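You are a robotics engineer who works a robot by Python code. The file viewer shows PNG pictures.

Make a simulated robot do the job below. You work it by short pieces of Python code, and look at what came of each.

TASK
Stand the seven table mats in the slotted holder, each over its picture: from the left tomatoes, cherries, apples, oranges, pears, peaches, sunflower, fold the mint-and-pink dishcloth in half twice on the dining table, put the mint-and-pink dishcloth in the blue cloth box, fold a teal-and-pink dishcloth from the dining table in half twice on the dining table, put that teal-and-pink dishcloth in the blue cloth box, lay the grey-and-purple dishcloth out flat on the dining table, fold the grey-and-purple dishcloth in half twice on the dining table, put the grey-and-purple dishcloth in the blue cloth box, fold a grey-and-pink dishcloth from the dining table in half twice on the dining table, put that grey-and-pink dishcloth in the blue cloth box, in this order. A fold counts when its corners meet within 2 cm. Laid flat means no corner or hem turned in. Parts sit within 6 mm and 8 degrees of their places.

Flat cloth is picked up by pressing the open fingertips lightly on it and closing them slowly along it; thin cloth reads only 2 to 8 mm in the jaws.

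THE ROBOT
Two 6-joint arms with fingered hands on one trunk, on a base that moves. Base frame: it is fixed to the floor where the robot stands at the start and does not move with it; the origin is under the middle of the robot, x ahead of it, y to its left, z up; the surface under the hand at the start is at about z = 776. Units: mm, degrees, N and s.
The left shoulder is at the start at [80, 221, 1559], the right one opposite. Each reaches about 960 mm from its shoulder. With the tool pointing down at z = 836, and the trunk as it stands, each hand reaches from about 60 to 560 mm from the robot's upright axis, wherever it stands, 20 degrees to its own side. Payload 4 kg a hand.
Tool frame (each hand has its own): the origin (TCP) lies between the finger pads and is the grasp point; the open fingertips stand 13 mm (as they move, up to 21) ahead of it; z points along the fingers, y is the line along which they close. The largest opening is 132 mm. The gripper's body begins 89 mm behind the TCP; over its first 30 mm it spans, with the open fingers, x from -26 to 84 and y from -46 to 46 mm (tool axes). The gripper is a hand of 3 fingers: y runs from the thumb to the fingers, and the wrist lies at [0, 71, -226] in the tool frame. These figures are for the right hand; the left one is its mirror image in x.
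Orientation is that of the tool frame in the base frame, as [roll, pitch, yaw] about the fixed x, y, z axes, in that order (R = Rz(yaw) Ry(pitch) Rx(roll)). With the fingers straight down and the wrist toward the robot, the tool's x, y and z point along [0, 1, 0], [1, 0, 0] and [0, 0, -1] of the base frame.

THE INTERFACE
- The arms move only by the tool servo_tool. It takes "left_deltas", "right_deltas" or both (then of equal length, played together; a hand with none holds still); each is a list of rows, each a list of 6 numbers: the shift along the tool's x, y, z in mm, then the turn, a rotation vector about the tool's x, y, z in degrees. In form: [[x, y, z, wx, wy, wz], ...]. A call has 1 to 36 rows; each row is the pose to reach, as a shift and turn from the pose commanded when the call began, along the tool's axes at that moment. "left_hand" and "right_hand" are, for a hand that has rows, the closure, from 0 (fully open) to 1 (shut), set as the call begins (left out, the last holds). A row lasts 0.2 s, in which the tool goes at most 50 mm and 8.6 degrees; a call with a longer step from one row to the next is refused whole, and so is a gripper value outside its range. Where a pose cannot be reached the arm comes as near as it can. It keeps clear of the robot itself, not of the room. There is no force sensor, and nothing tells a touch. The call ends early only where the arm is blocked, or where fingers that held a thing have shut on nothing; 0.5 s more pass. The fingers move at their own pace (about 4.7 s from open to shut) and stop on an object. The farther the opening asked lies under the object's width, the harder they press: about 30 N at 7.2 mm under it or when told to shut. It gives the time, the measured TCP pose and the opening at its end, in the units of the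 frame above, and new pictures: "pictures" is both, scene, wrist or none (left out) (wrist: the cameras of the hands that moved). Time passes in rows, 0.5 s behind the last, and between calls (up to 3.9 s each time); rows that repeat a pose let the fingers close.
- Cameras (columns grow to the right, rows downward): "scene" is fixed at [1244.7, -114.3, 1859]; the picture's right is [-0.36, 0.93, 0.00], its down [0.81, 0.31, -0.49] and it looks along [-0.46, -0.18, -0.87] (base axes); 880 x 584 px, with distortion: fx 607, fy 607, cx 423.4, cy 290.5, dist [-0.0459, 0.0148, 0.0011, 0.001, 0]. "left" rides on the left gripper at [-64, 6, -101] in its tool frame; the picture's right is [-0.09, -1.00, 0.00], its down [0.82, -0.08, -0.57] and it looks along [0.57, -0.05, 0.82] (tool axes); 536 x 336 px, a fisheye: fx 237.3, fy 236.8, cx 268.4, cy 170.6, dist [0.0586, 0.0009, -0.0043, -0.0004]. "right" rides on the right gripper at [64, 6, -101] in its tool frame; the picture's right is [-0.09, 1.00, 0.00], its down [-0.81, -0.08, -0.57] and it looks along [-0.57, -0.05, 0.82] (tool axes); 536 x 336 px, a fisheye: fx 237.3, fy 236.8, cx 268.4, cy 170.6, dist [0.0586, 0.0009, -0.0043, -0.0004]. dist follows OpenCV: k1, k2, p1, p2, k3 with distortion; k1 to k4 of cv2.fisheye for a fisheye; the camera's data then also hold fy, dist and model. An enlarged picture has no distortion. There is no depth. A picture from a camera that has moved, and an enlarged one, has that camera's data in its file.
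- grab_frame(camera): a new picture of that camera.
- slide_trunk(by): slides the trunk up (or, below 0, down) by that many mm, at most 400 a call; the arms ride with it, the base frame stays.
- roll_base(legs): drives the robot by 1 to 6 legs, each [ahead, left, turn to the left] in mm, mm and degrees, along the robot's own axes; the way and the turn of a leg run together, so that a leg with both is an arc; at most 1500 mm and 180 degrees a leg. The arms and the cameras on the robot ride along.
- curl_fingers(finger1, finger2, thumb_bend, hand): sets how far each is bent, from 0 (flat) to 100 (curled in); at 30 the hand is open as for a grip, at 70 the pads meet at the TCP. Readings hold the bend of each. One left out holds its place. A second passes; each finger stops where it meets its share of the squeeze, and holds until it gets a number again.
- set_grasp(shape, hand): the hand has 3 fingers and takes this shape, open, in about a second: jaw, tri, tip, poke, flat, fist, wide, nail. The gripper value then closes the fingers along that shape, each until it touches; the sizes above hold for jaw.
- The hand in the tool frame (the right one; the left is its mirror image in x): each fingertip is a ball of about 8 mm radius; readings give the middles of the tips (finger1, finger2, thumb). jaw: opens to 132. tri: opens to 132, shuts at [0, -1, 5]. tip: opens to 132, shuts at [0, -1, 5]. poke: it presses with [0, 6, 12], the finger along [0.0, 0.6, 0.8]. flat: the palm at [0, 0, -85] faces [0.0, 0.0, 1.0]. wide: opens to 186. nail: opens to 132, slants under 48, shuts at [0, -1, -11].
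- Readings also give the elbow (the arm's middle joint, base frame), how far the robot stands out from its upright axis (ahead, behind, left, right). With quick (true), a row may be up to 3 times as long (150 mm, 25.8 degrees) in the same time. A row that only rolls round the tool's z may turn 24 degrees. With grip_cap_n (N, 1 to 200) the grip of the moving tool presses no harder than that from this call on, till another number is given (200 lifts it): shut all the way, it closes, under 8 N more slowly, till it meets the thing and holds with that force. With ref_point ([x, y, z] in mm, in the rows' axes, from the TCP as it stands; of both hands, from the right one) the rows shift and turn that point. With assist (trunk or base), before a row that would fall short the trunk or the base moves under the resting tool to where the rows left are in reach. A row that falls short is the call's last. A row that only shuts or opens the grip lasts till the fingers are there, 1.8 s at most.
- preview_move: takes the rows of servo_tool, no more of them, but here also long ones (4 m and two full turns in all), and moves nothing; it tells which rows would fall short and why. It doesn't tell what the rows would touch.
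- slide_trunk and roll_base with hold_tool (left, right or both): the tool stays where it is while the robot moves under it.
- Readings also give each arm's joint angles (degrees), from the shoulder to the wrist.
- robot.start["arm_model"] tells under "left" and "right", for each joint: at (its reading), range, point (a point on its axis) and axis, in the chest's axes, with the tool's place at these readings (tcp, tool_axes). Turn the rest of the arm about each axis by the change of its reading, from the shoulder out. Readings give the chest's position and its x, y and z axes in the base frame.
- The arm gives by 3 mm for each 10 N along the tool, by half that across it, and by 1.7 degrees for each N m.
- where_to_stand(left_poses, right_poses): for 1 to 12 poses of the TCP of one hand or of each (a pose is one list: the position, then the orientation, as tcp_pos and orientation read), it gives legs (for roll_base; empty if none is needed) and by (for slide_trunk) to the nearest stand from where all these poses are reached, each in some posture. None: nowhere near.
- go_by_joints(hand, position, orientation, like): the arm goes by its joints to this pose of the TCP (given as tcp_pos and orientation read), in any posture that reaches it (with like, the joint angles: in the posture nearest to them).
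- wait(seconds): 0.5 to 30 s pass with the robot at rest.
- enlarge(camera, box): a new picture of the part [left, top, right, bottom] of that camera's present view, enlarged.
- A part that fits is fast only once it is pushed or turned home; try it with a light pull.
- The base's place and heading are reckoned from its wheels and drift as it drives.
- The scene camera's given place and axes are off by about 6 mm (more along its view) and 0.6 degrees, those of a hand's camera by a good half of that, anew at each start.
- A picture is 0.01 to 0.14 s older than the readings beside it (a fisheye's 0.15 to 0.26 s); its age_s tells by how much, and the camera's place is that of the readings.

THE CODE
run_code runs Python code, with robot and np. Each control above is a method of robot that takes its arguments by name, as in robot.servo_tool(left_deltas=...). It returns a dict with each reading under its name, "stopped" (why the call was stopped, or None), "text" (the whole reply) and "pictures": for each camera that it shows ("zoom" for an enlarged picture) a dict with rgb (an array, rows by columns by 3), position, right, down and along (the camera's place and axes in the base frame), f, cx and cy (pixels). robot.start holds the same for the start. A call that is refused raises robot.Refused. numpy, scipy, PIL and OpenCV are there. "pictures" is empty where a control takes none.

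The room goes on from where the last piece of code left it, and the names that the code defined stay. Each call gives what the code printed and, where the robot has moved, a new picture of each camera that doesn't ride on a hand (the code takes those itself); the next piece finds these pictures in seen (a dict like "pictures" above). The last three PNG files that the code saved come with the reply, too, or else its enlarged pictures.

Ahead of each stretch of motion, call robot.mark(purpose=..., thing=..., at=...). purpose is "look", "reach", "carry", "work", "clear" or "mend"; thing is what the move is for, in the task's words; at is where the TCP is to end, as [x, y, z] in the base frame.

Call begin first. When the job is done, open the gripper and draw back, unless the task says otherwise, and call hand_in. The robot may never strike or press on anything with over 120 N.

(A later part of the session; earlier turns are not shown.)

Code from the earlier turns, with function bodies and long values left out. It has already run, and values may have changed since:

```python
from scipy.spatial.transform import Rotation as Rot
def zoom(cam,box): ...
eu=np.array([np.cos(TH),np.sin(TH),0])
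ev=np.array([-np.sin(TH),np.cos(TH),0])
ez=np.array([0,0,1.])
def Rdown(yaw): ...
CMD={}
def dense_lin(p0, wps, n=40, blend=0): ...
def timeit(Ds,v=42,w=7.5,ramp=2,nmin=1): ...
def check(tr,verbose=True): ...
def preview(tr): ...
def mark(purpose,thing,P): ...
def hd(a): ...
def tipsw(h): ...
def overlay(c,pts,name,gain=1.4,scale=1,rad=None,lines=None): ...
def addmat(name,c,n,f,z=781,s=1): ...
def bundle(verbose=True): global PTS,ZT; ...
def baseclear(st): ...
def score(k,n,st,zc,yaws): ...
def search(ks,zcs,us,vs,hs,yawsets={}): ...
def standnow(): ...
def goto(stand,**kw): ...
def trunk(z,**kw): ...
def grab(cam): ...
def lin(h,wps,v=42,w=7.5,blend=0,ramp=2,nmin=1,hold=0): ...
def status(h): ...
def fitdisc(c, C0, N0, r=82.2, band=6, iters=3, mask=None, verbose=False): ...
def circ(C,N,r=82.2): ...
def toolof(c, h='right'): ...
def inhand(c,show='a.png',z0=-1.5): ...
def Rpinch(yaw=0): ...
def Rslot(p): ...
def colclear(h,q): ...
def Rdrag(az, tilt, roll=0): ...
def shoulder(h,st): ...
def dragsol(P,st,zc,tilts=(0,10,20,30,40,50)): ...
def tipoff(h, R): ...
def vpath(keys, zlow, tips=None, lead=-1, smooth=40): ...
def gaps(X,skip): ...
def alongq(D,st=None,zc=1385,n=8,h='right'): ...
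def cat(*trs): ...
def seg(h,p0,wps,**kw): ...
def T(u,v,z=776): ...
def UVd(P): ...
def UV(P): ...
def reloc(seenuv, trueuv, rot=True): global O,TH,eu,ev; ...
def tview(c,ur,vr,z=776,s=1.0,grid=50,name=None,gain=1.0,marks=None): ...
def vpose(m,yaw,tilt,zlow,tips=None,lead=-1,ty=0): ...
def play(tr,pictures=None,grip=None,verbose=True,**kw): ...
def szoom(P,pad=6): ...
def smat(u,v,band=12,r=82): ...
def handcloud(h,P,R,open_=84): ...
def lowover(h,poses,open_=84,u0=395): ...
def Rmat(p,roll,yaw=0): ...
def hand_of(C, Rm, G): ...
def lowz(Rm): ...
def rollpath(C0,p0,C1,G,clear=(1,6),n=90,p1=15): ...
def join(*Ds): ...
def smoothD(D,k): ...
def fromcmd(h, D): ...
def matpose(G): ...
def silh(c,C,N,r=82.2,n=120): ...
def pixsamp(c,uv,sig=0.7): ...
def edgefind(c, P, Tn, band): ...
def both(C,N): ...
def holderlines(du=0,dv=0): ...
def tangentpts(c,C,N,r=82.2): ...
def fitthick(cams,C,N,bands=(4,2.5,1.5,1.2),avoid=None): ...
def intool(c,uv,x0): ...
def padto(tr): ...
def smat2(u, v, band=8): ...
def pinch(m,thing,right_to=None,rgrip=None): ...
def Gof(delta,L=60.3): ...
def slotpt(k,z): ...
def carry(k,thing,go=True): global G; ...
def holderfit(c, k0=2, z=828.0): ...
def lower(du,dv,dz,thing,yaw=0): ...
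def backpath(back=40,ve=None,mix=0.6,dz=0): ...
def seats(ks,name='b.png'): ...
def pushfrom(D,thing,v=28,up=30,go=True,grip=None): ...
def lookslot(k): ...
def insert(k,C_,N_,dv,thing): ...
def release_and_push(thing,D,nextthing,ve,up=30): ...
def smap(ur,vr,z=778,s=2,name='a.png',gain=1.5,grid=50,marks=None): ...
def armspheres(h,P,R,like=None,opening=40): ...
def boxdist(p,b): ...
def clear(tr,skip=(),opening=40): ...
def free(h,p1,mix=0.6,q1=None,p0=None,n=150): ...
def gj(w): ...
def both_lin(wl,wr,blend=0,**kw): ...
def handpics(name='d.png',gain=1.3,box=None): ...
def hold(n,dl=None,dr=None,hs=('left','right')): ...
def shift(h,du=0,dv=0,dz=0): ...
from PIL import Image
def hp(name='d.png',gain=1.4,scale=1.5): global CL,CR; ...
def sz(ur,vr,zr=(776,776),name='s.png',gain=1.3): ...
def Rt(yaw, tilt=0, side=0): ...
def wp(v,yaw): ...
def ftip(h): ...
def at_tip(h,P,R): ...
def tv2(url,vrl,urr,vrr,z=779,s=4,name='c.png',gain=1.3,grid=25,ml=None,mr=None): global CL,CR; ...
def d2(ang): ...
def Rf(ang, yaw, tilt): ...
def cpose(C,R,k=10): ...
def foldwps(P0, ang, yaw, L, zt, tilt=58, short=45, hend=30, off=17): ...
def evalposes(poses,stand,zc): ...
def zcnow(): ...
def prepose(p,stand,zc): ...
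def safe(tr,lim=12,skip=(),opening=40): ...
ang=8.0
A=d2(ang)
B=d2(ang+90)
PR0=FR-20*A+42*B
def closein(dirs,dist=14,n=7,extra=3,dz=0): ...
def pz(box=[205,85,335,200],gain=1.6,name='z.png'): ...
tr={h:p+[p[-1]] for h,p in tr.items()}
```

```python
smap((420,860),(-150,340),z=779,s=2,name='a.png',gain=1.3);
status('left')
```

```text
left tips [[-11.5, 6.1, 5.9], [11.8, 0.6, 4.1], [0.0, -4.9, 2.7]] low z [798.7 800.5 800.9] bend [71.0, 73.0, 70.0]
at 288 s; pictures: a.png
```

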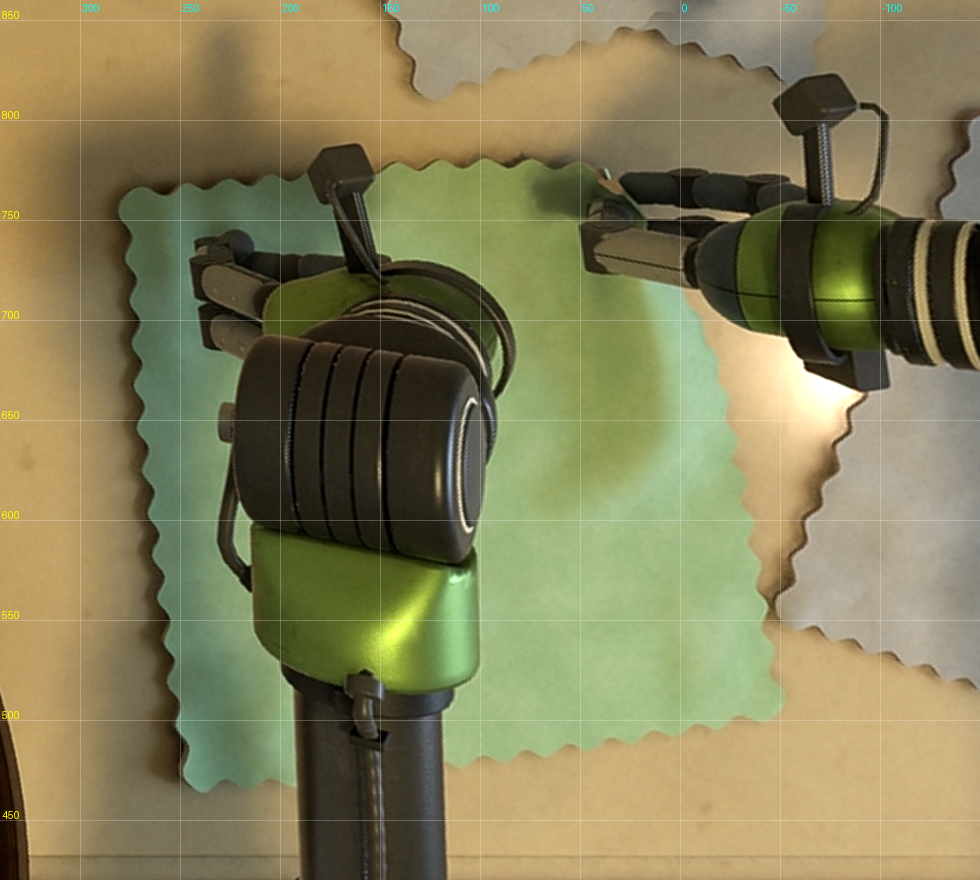

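```python
FL=T(767,282,779); PL0=FL-20*A-45*B
mark('mend','mint-and-pink dishcloth',PL0+13*ez)
tr=lin('left',[(PL0+30*ez,Rf(ang,90,0))],v=3,ramp=1); tr['left']+=[tr['left'][-1]]*max(0,9-len(tr['left']))
tr=cat(tr,seg('left',tr['left'][-1],[(PL0+12.8*ez,Rf(ang,90,0))],v=8))
play(tr,grip={'left':gj(48)}); status('left')
tv2((690,830),(170,330),(690,830),(-60,100),z=779,s=3.5,ml=UV(tipsw('left')))
```

```text
left at [753.9 234.3 792.1] err [ 0.4 -0.3  0.3] ang [-0.1 -0.1 -0. ] w 47.8 t 290.7
left tips [[-11.4, 32.3, 4.7], [12.2, 32.3, 5.2], [-0.4, -32.2, 4.2]] low z [779.5 778.9 778.8] bend [56.0, 56.0, 55.0]
at 291 s; pictures: scene, c.png
```

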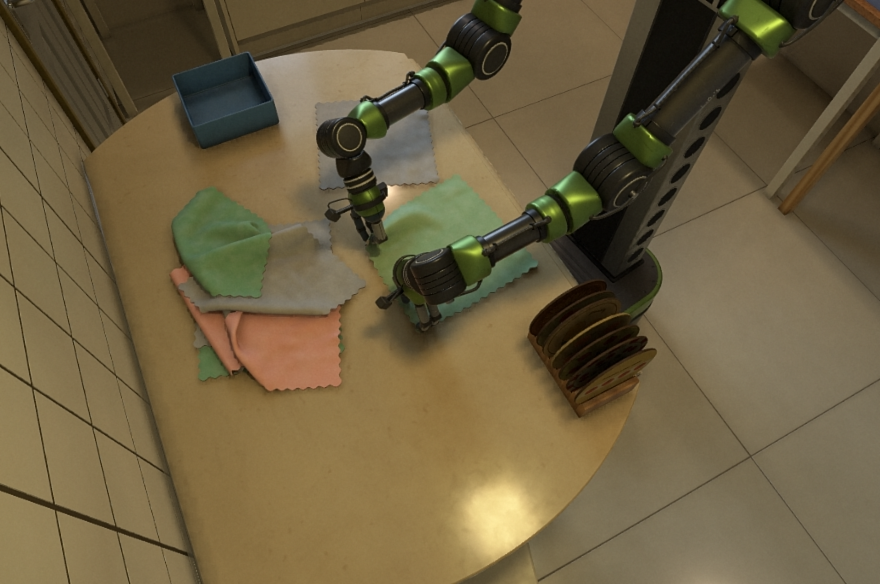

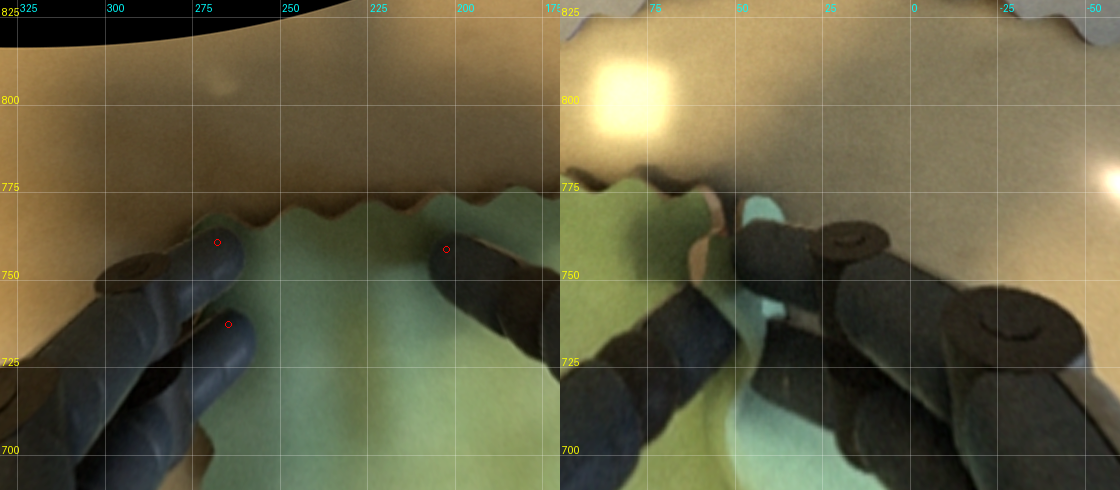

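```python
play(closein({'left':-B},dist=10,n=10,extra=4),grip={'left':1},grip_cap_n=7)
status('left'); pz()
```

```text
left at [755.4 224.9 792.5] err [0.5 0.1 0.7] ang [-0.2 -0.1 -0. ] w 1.7 t 296.0
left tips [[-12.7, 1.5, 4.8], [12.2, 2.2, 4.5], [0.0, -16.3, 4.1]] low z [779.7 780.  779.3] bend [73.0, 73.0, 65.0]
at 296 s; pictures: scene, z.png
```

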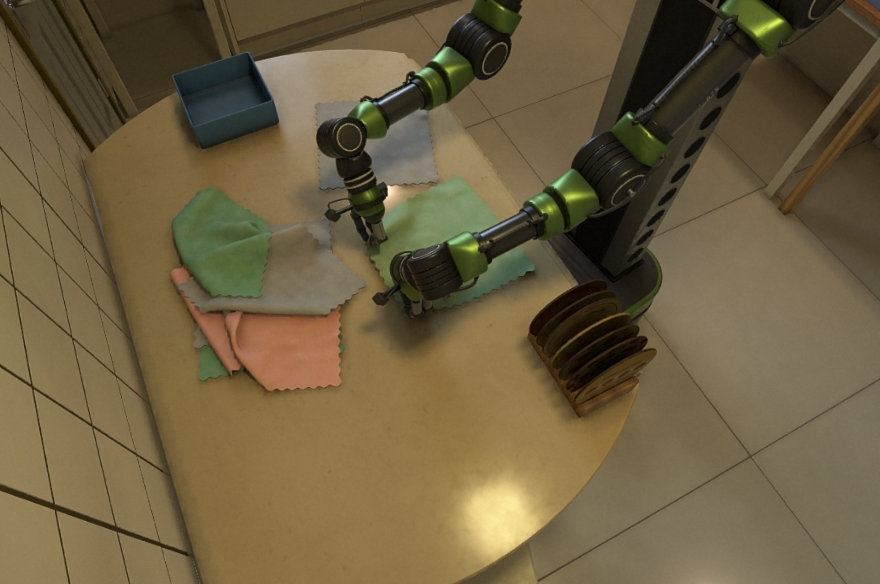

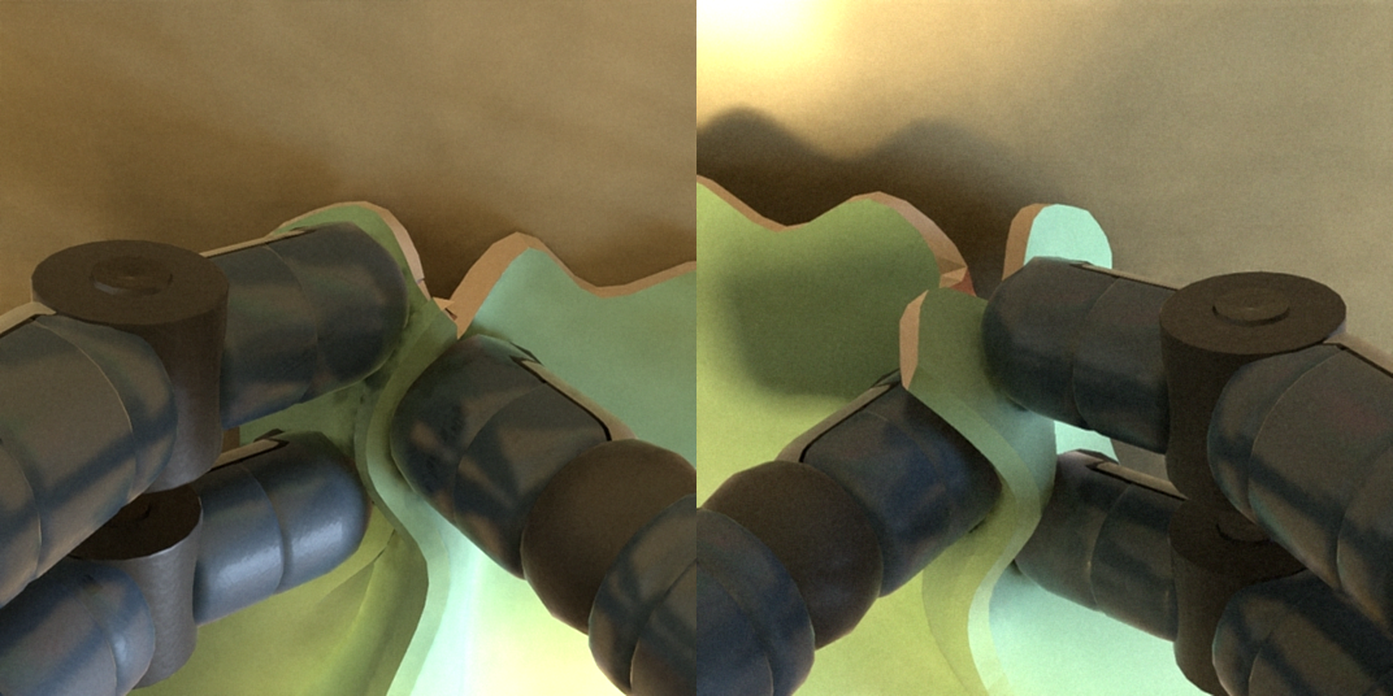

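```python
smap((420,620),(-100,300),z=779,s=2.5,name='a.png',gain=1.3,grid=25);
```

```text
at 300 s; pictures: a.png
```

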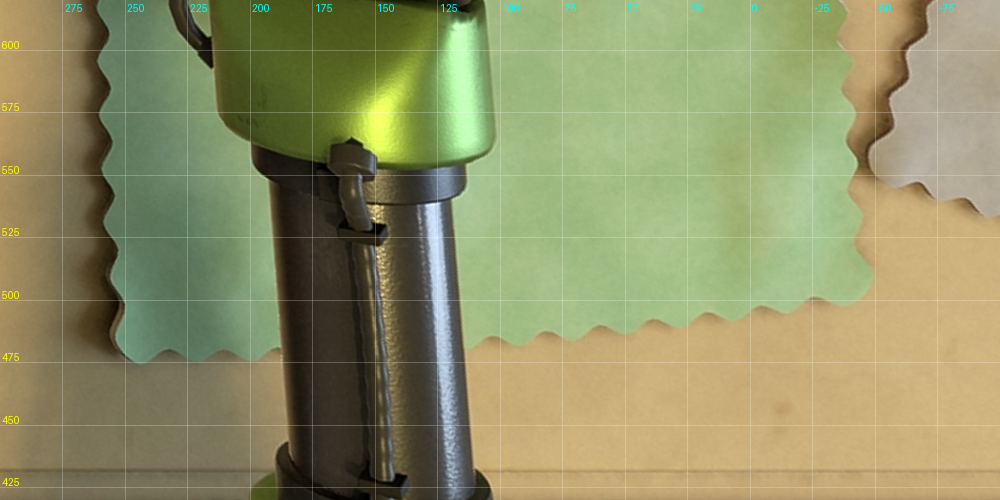

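```python
def foldarc(h,C1,ang1,yaw,L=305,tilt=58,zt=779):
    P,R=CMD[h]; C0=P+10*R[:,2]; f=L/300
    d=C1-C0; d[2]=0; D=np.linalg.norm(d)
    pts=[(0.03,max(24,C0[2]-zt+4),3),(0.17,76*f,0.42*tilt),(0.47,126*f,0.9*tilt),(0.79,94*f,tilt),(1,C1[2]-zt,tilt)]
    a0=np.degrees(np.arctan2(R[:,1]@ev,R[:,1]@eu))-yaw; a0=ang1+((a0-ang1+180)%360-180)
    return [cpose(np.array([*(C0+s*d)[:2],zt+hh]),Rf(a0+(ang1-a0)*s,yaw,t)) for s,hh,t in pts]
ang=5.0; A=d2(ang); B=d2(ang+90)
M=T(486,103,809)+45*A-3*B
wl=foldarc('left',M+92.5*B,ang,90); wr=foldarc('right',M-92.5*B,ang,-90)
tr=both_lin(wl,wr,blend=40,v=28,w=6,ramp=3)
check(tr); ok=safe(tr); r=preview(tr)
sp=[np.linalg.norm(a[0]-b[0]) for a,b in zip(tr['left'],tr['right'])]; print(np.round(sp))
```

```text
left 18 rows; q end [-16.3 -32.8 112.1  62.2 -32.6  40. ] min [-16.3 -32.8  53.7  37.6 -84.8  40. ] max [ -5.7  33.4 120.1  62.2 -32.6  93.5] maxstep 10.1 elbow/wrist end [  -7.5  297.8 1034.5  317.9  249.2  933.8] low z [993.6 933.8]
right 18 rows; q end [-27.5 -33.6 112.4  46.  -18.7  61.5] min [-27.5 -33.6  64.2  35.7 -87.2  61.5] max [ -6.1  28.7 121.4  46.  -18.7  95.5] maxstep 8.5 elbow/wrist end [  78.7 -266.6 1037.3  346.5  -77.1  933.7] low z [993.9 933.7]
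clear: {'col left': 46, 'table left': 39, 'col right': 48, 'table right': 39}
every row is in reach
left fingertips at the last pose, as now bent (base frame): [[517.0, -209.0, 822.0], [507.0, -199.0, 802.0], [501.0, -218.0, 812.0]]
right fingertips at the last pose, as now bent (base frame): [[403.0, -356.0, 821.0], [393.0, -347.0, 801.0], [406.0, -339.0, 812.0]]
[185. 185. 185. 185. 185. 185. 185. 185. 185. 185. 185. 185. 185. 185. 185. 185. 185. 185.]
at 304 s; pictures: scene
```

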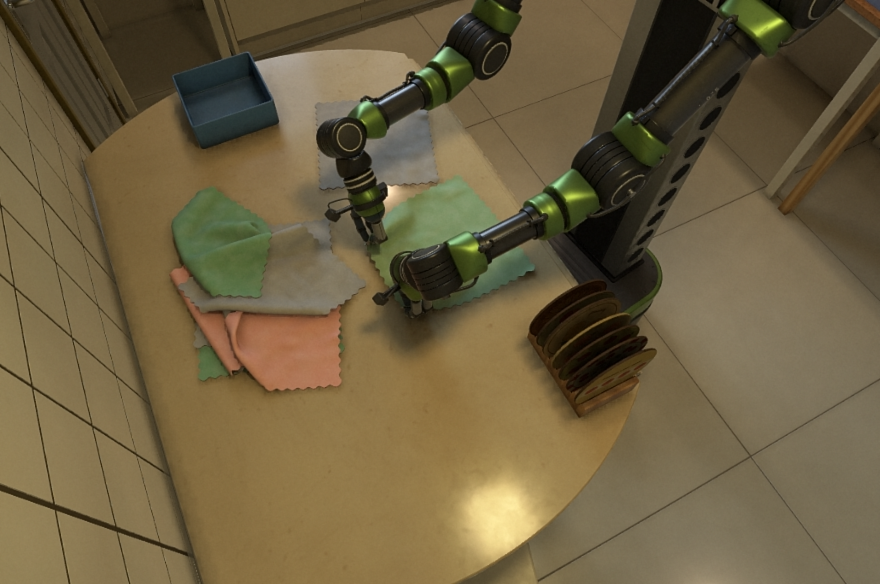

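```python
mark('work','mint-and-pink dishcloth',wr[-1][0])
play(tr)
```

```text
left at [515.2 194.6 814.1] err [ 0.6 -0.7 -0.2] ang [-0.1 -0.2 -0.2] w 1.7 t 309.0
right at [530.8  11.5 813.3] err [ 0.1  0.5 -1. ] ang [ 0.1 -0.2 -0.1] w 2.9 t 309.0
at 309 s; pictures: scene
```

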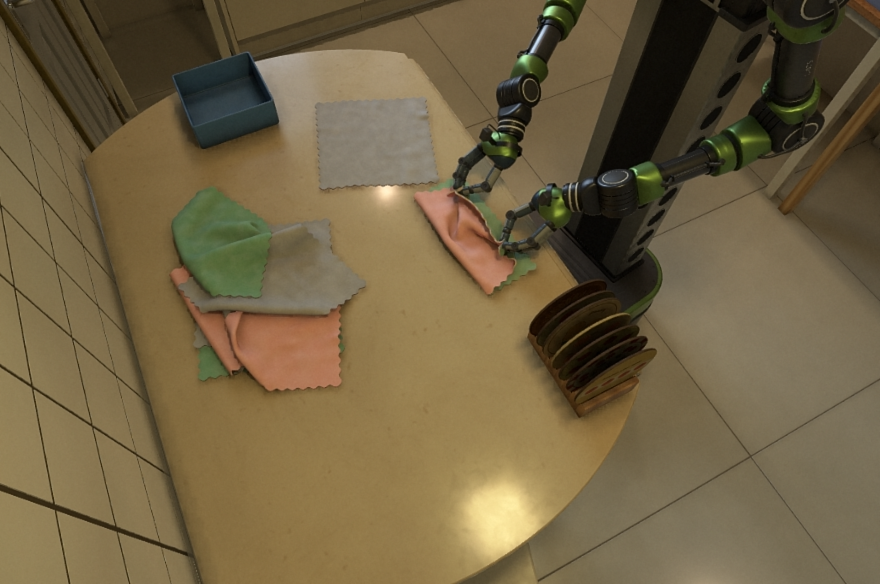

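```python
smap((420,720),(-100,320),z=782,s=2.4,name='a.png',gain=1.3,grid=25); hp()
```

```text
at 309 s; pictures: a.png, d.png
```

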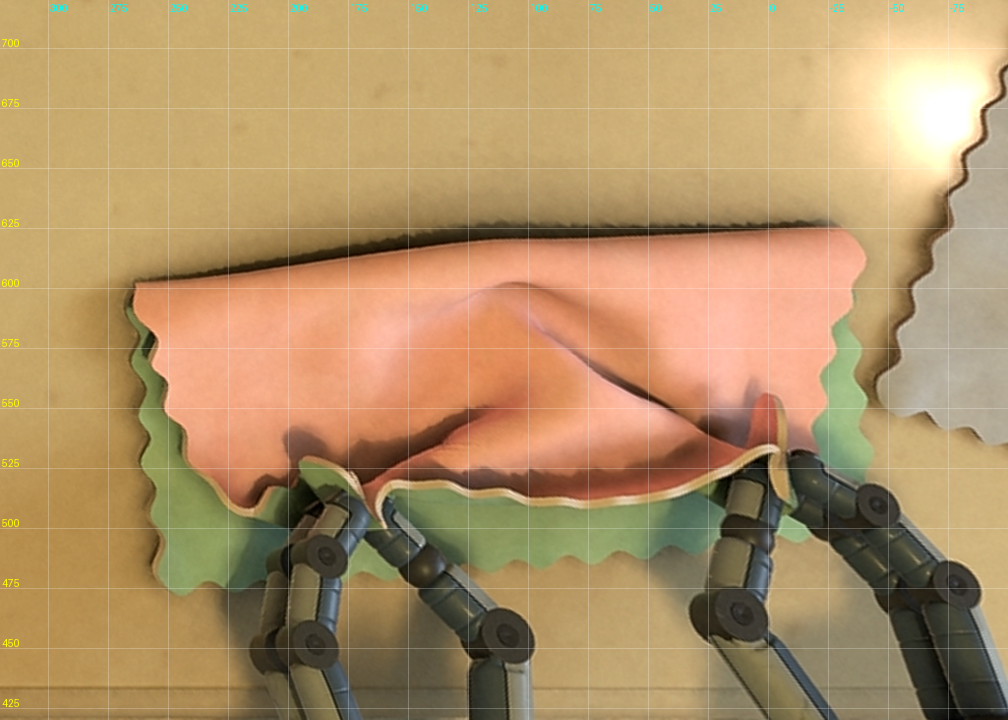

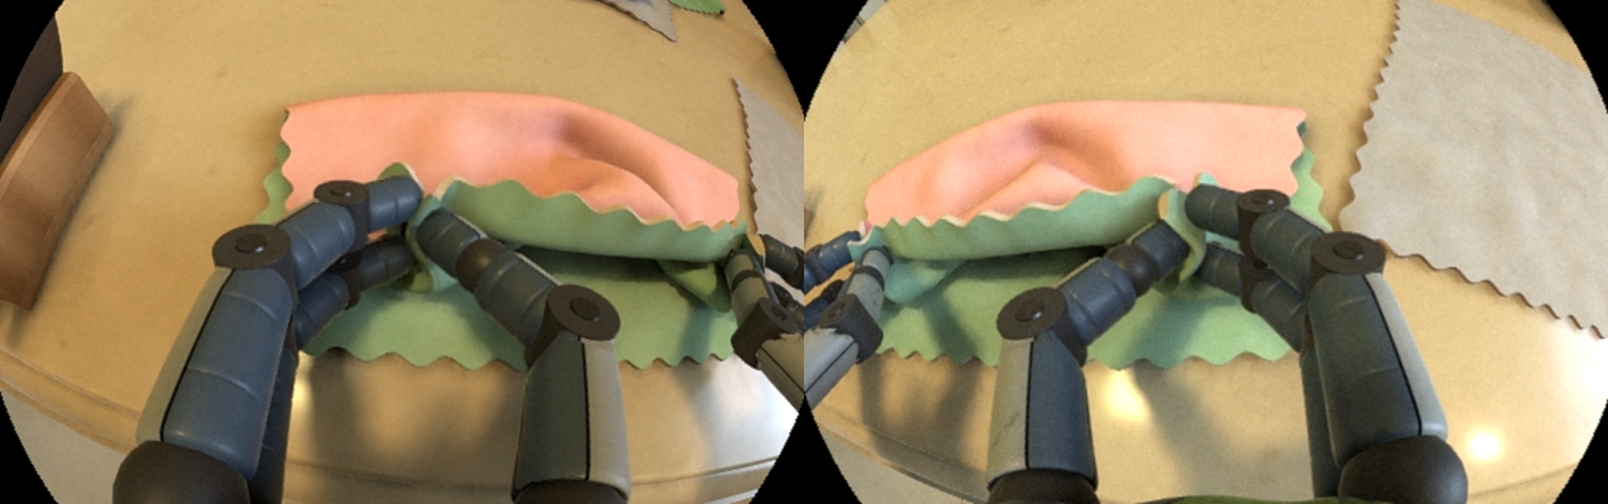

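```python
N0=T(485,103,779)-3*B
def two(a,hh,t=58,sp=92.5,lat=0): return (cpose(N0+a*A+(sp+lat)*B+hh*ez,Rf(ang,90,t)),cpose(N0+a*A-(sp-lat)*B+hh*ez,Rf(ang,-90,t)))
W=[two(95,85),two(160,114),two(125,82),two(80,30)]
tr=both_lin([w[0] for w in W],[w[1] for w in W],blend=16,v=24,ramp=2)
if safe(tr):
    mark('mend','mint-and-pink dishcloth',W[-1][1][0]); play(tr)
```

```text
clear: {'col left': 45, 'table left': 39, 'col right': 50, 'table right': 39}
left at [549.1 198.1 814.4] err [ 0.7 -0.3  0.1] ang [-0.1 -0.2 -0.2] w 1.7 t 312.5
right at [565.4  13.9 813.6] err [ 0.8 -0.2 -0.7] ang [-0.4  0.2  0. ] w 2.9 t 312.5
at 312 s; pictures: scene
```

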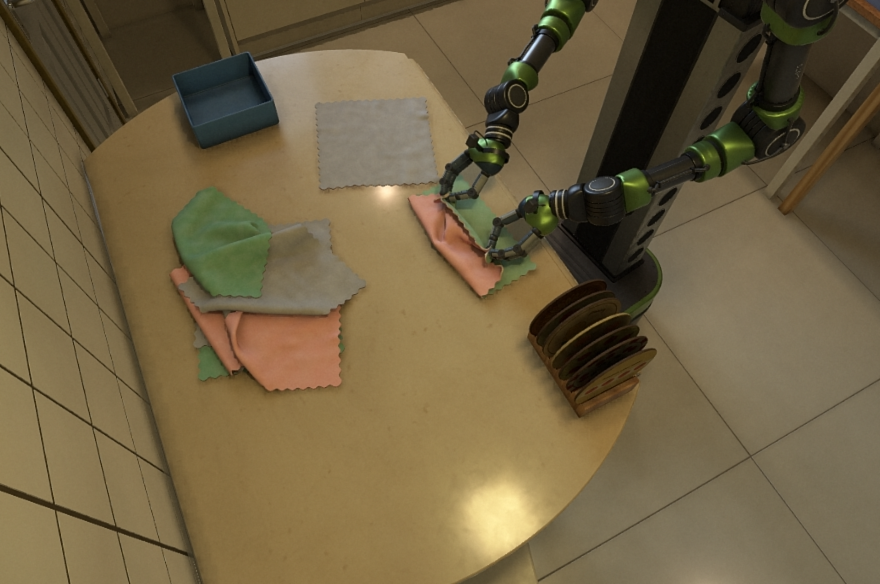

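```python
smap((420,720),(-100,320),z=782,s=2.4,name='a.png',gain=1.3,grid=25); hp()
```

```text
at 312 s; pictures: a.png, d.png
```

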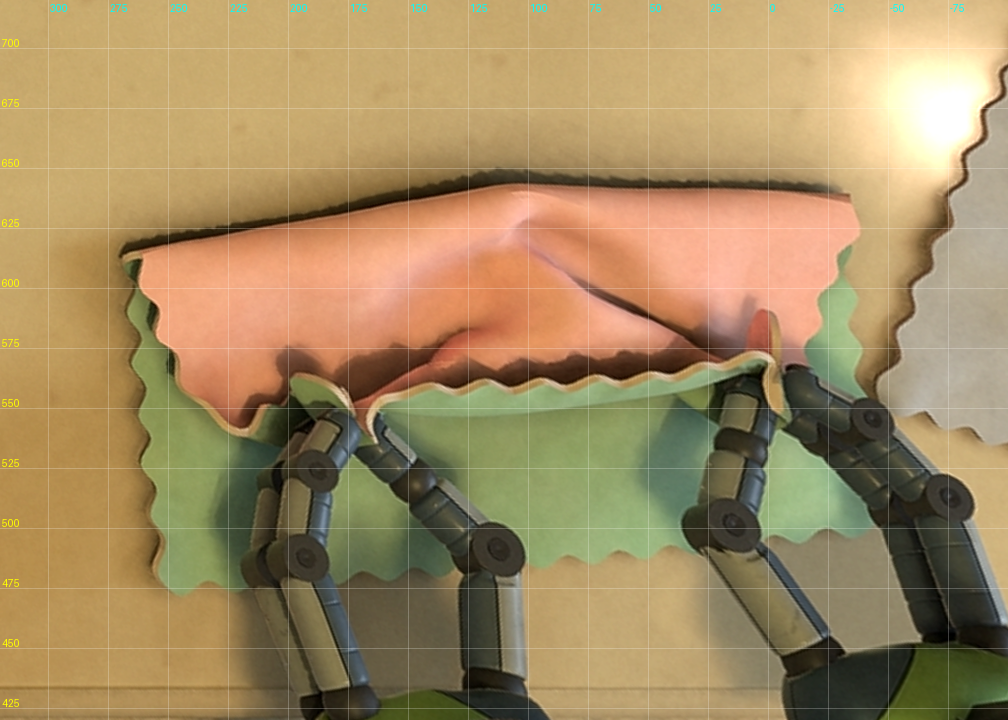

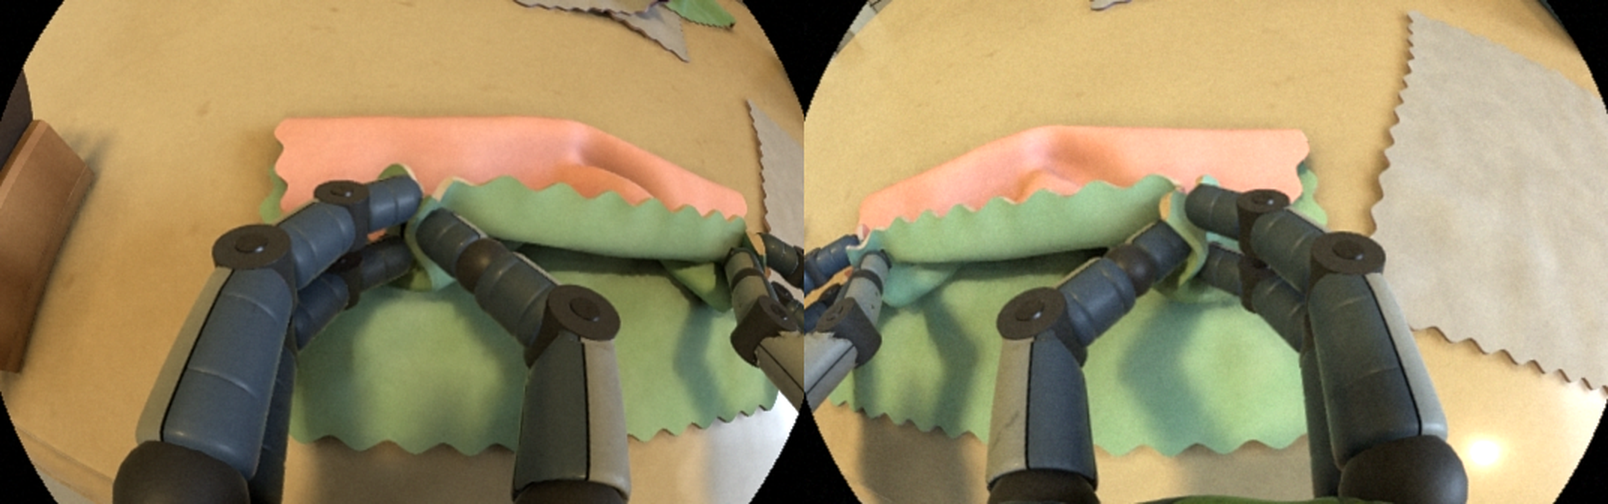

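```python
W=[two(50,44),two(15,80,45),two(30,130,15)]
t0={h:[(CMD[h][0]-d*A+0.3*d*ez,CMD[h][1]) for d in (0,1,3,6)] for h in CMD}
t1=timeit({'left':dense_lin(t0['left'][-1],[w[0] for w in W],blend=20),'right':dense_lin(t0['right'][-1],[w[1] for w in W],blend=20)},v=18,w=7,ramp=2)
tr=cat(t0,t1); check(tr)
if safe(tr):
    mark('clear','mint-and-pink dishcloth',W[-1][1][0]); play(tr,grip={'left':gj(48),'right':gj(48)})
```

```text
left 15 rows; q end [-10.3 -10.7 131.2  38.3 -97.6 105.1] min [-15.9 -34.2 109.2  36.1 -97.6  41.8] max [-10.3 -10.7 133.   60.4 -35.2 105.1] maxstep 11.0 elbow/wrist end [ 126.8  273.5  995.   440.1  259.9 1136.5] low z [995.  933.8]
clear: {'col left': 46, 'table left': 39, 'table right': 39}
left at [505.8 193.9 918.4] err [ 1.3 -0.6 -0.3] ang [-0.2 -0.1  0.1] w 47.5 t 316.8
at 317 s; pictures: scene
```

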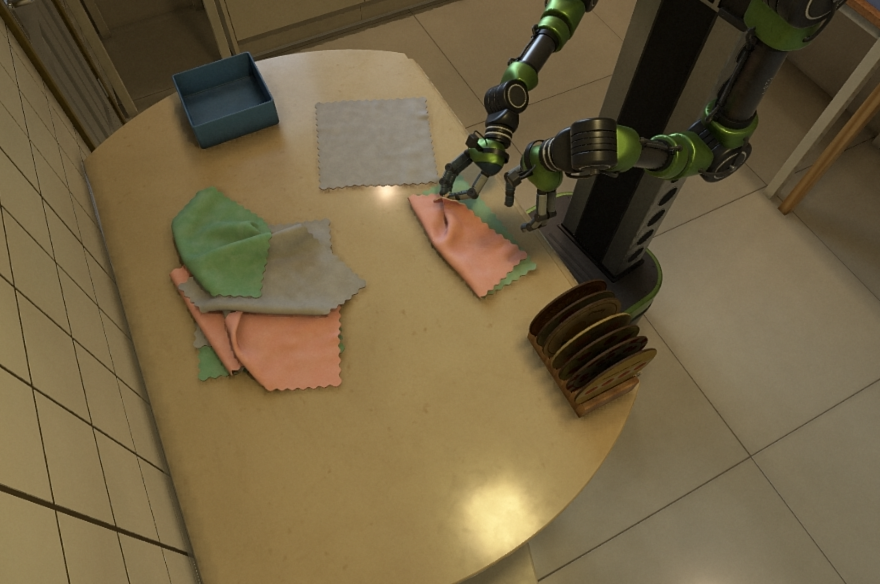

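```python
smap((420,720),(-100,320),z=782,s=2.4,name='a.png',gain=1.3,grid=25); hp()
```

```text
at 317 s; pictures: a.png, d.png
```

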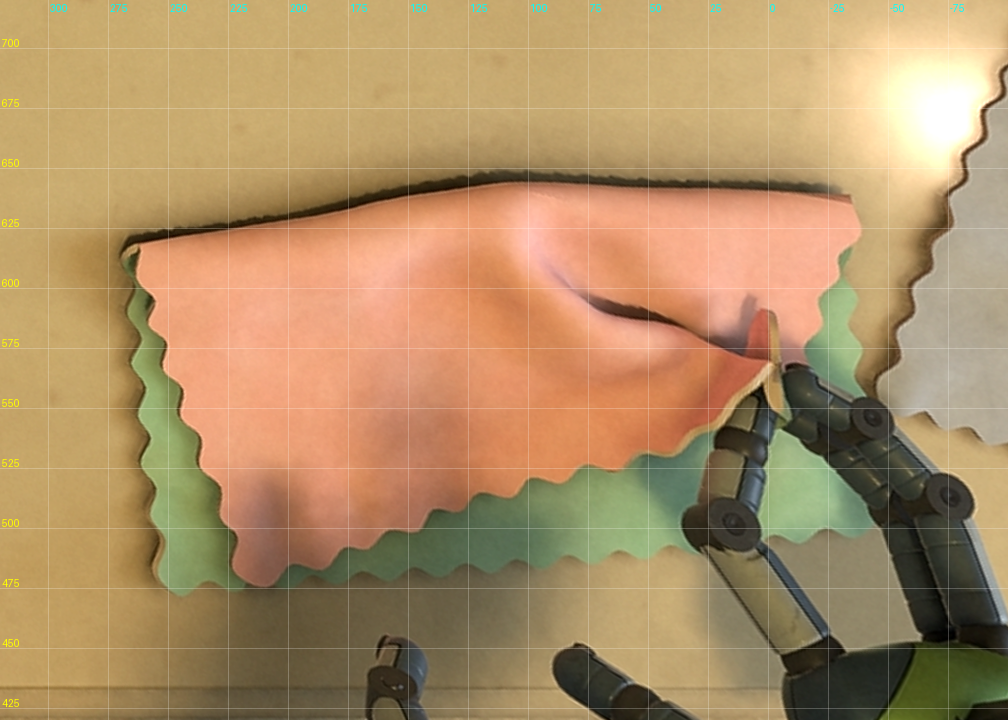

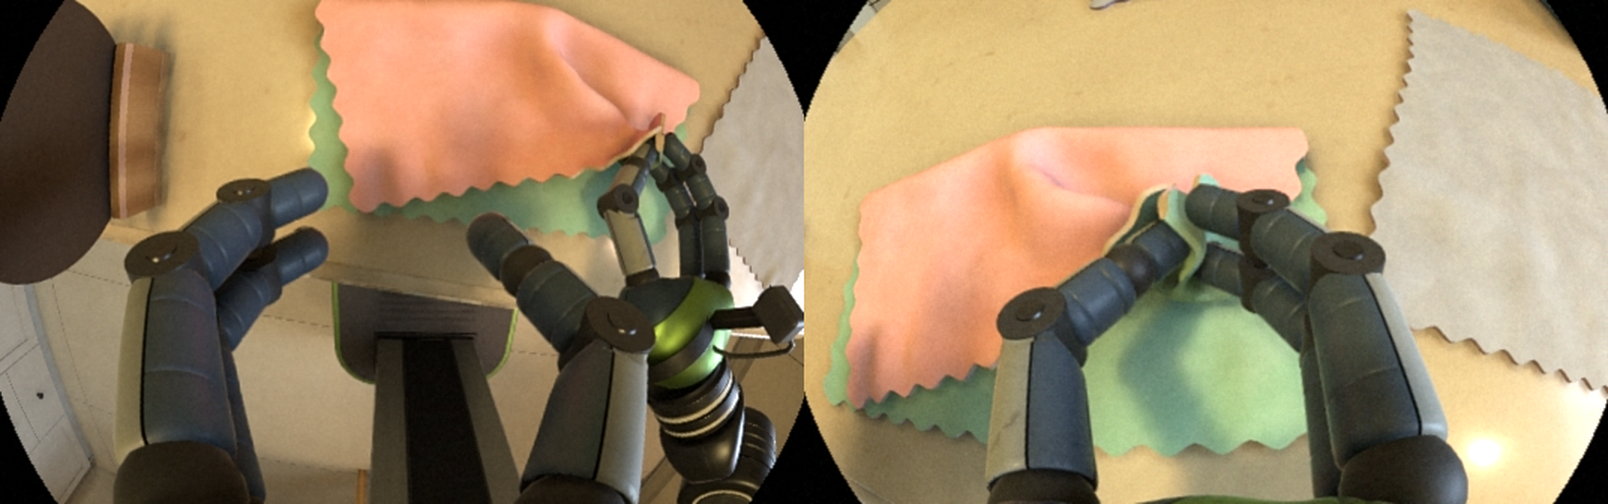

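```python
def cat(*trs): return {h:sum([t[h] for t in trs],[]) for h in trs[0]}
W=[two(50,44),two(15,80,45),two(30,130,15)]
t0={'right':[(CMD['right'][0]-d*A+0.3*d*ez+0.6*d*B,CMD['right'][1]) for d in (2,6,11,16)]}
t1=timeit({'right':dense_lin(t0['right'][-1],[w[1] for w in W],blend=20)},v=18,w=7,ramp=2)
tr=cat(t0,t1); check(tr)
if safe(tr):
    mark('clear','mint-and-pink dishcloth',W[-1][1][0]); play(tr,grip={'right':gj(48)})
```

```text
right 14 rows; q end [-14.  -12.8 133.   34.1 -92.5 111.5] min [-26.9 -35.2 110.   27.3 -92.5  57.2] max [-14.  -12.8 134.2  49.1 -20.8 111.5] maxstep 13.0 elbow/wrist end [ 176.9 -182.7  996.7  468.6  -65.6 1136.5] low z [996.7 934.3]
clear: {'col left': 57, 'col right': 50, 'table right': 39}
right at [520.9  11.6 917.6] err [ 0.3  1.4 -1.1] ang [-0.1  0.1  0.1] w 49.2 t 320.7
at 321 s; pictures: scene
```

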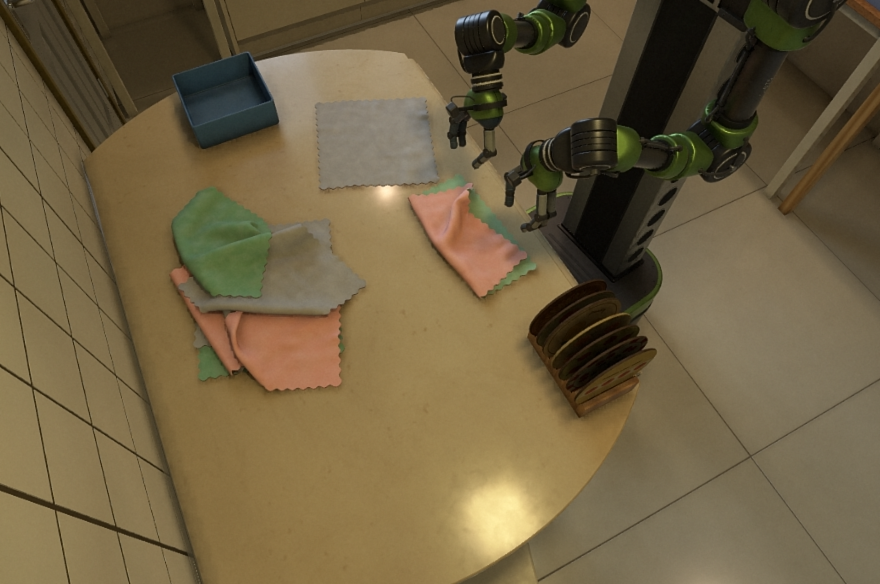

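```python
smap((420,720),(-100,320),z=782,s=2.4,name='a.png',gain=1.3,grid=25); hp()
```

```text
at 321 s; pictures: a.png, d.png
```

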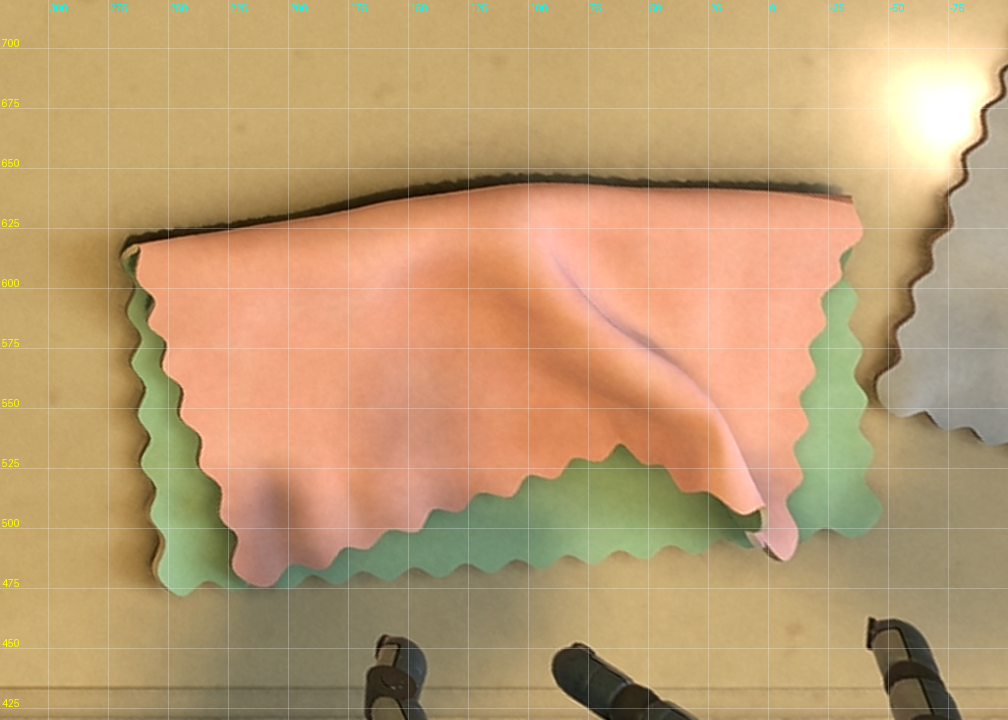

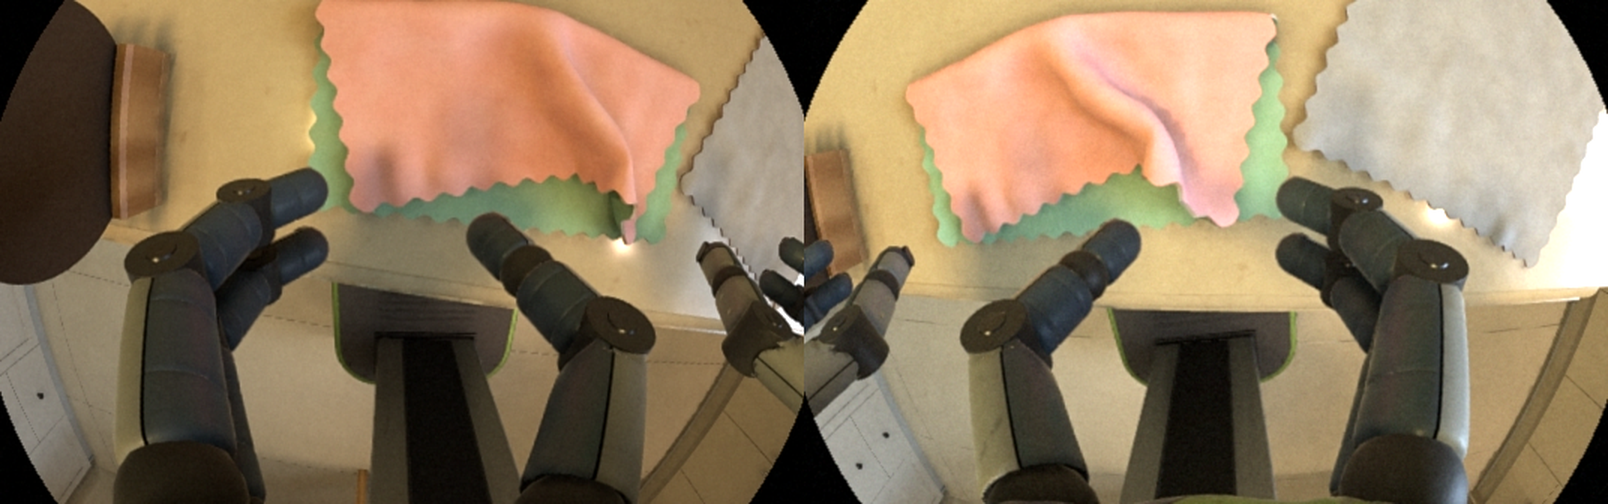

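```python
RL=Rt(90+12,0,-7); RR=Rt(-90-5,0,20)
RL=Rot.from_rotvec(np.radians(-7)*d2(12)).as_matrix()@Rdown(102)
RR=Rot.from_rotvec(np.radians(20)*d2(-3)).as_matrix()@Rdown(-93)
pl=at_tip('left',T(503,208,802),RL); pr=at_tip('right',T(530,-4,802),RR)
tr=both_lin([(pl[0]+20*ez,RL),pl],[(pr[0]+22*ez-6*ev,RR),pr],blend=20,v=30)
check(tr)
print(evalposes([('left',pl[0]+36*ev-13*ez,RL),('right',pr[0]-36*ev-13*ez,RR)],standnow(),zcnow()))
if safe(tr):
    mark('mend','mint-and-pink dishcloth',pr[0]); play(tr)
```

```text
left 7 rows; q end [ -7.7  -7.8 109.6  45.9 -89.4 106.5] min [-10.1 -10.7 109.6  38.9 -97.1 105.6] max [ -7.7  -7.7 129.9  45.9 -89.4 108.3] maxstep 4.7 elbow/wrist end [ 146.4  272.1  993.8  488.9  273.  1026.9] low z [ 993.8 1026.9]
right 7 rows; q end [ -0.9 -11.4 109.2  58.7 -83.8 102.5] min [-12.7 -13.  109.2  36.2 -91.8 102.5] max [ -0.5 -11.4 131.8  58.7 -83.8 111.1] maxstep 6.0 elbow/wrist end [ 183.5 -171.   995.7  523.4 -119.  1005. ] low z [ 995.7 1005. ]
(22, 45, 88, [])
clear: {'col left': 57, 'mats left': 58, 'table left': 50, 'col right': 46, 'table right': 44}
left at [510.5 177.4 811.3] err [ 1.3 -0.3 -0.3] ang [ 0.   0.3 -0. ] w 47.5 t 322.5
right at [530.9  25.7 816.2] err [-0.  1. -1.] ang [ 0. -0. -0.] w 49.2 t 322.5
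at 323 s; pictures: scene
```

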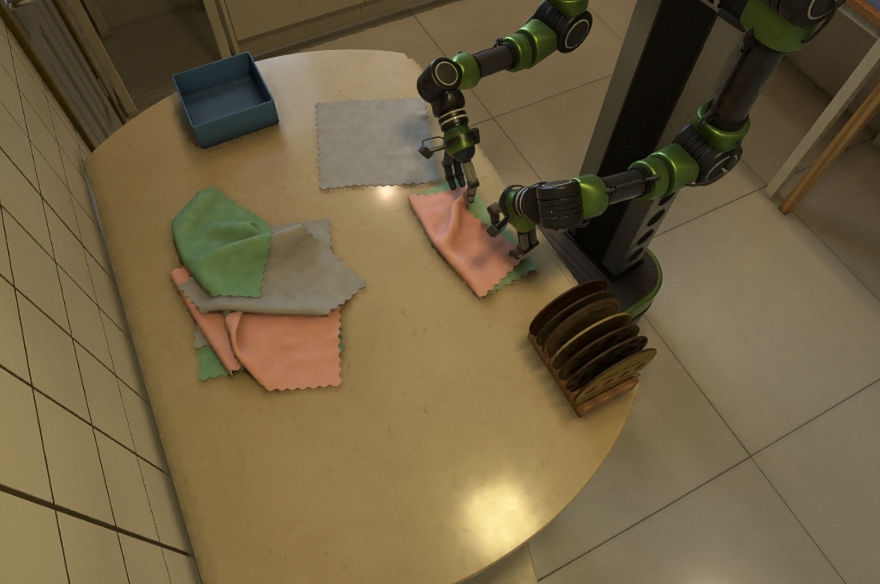

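```python
tv2((450,590),(140,290),(450,590),(-70,80),z=783,s=4,ml=UV(tipsw('left')),mr=UV(tipsw('right')))
print(UV(tipsw('left')),UV(tipsw('right')))
```

```text
[[516.1 210.3 800.9]
 [492.3 205.1 802.5]
 [517.8 145.2 810.9]] [[541.8  -4.  800.8]
 [518.2  -2.  801.1]
 [532.7  57.9 823.3]]
at 323 s; pictures: c.png
```

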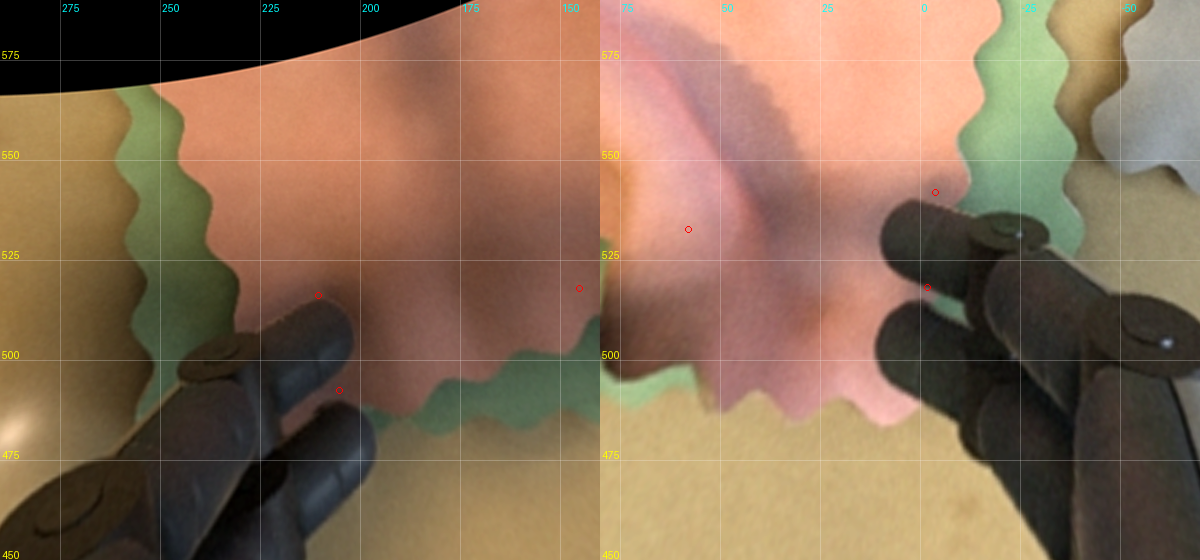

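```python
tr=both_lin([shift('left',0,0,-12.7)],[shift('right',-2,10,-3),shift('right',-2,10,-12.2)],v=7)
play(tr); status('left'); status('right')
```

```text
left at [510.2 177.  798.8] err [ 1.  -0.7 -0.1] ang [-0.1  0.2 -0. ] w 48.0 t 324.5
right at [529.4  35.6 804.5] err [ 0.5  0.9 -0.5] ang [-0.1  0.1 -0. ] w 48.5 t 324.5
left tips [[-11.7, 32.0, 5.1], [12.0, 31.8, 5.0], [-0.4, -32.7, 4.4]] low z [781.9 782.1 789.4] bend [56.0, 55.0, 55.0]
right tips [[12.4, 32.6, 4.5], [-11.3, 31.8, 4.5], [0.1, -32.7, 4.3]] low z [781.2 781.4 802.6] bend [56.0, 56.0, 55.0]
at 325 s; pictures: scene
```

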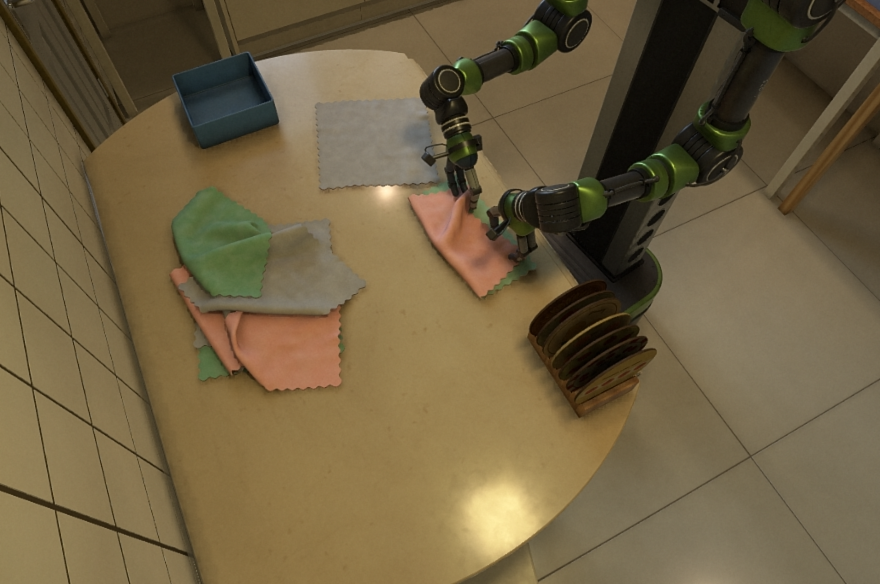

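```python
t0=both_lin([shift('left',0,0,-0.9)],[shift('right',0,0,-0.6)],v=8)
t1=timeit({'left':dense_lin(t0['left'][-1],[shift('left',-3,33,-0.9)]),'right':dense_lin(t0['right'][-1],[shift('right',0,-33,-0.6)])},v=8,ramp=1)
mark('work','mint-and-pink dishcloth',t1['right'][-1][0])
play(cat(t0,t1)); status('left'); status('right')
```

```text
left at [506.7 210.  797.8] err [ 0.4 -0.7 -0.2] ang [-0.1  0.2 -0. ] w 47.5 t 326.5
right at [529.4   2.7 803.8] err [ 0.4  1.  -0.6] ang [ 0.   0.1 -0. ] w 48.0 t 326.5
left tips [[-11.7, 32.0, 5.1], [12.3, 30.5, 4.9], [-0.4, -32.7, 4.4]] low z [780.9 781.3 788.4] bend [55.0, 56.0, 55.0]
right tips [[11.5, 31.7, 4.9], [-11.2, 30.9, 4.9], [0.1, -32.7, 4.3]] low z [780.4 780.6 801.9] bend [56.0, 56.0, 55.0]
at 327 s; pictures: scene
```

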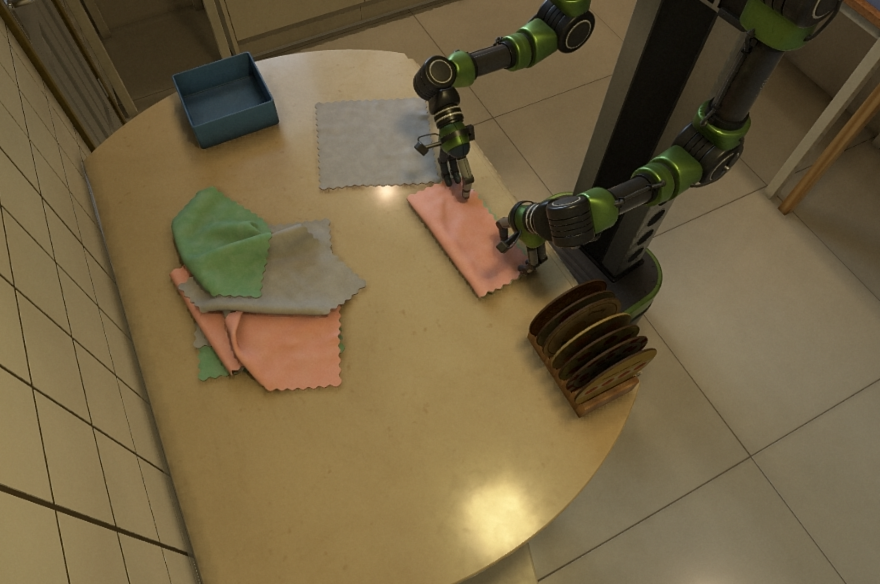

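```python
smap((420,720),(-100,320),z=782,s=2.4,name='a.png',gain=1.3,grid=25); hp()
```

```text
at 327 s; pictures: a.png, d.png
```

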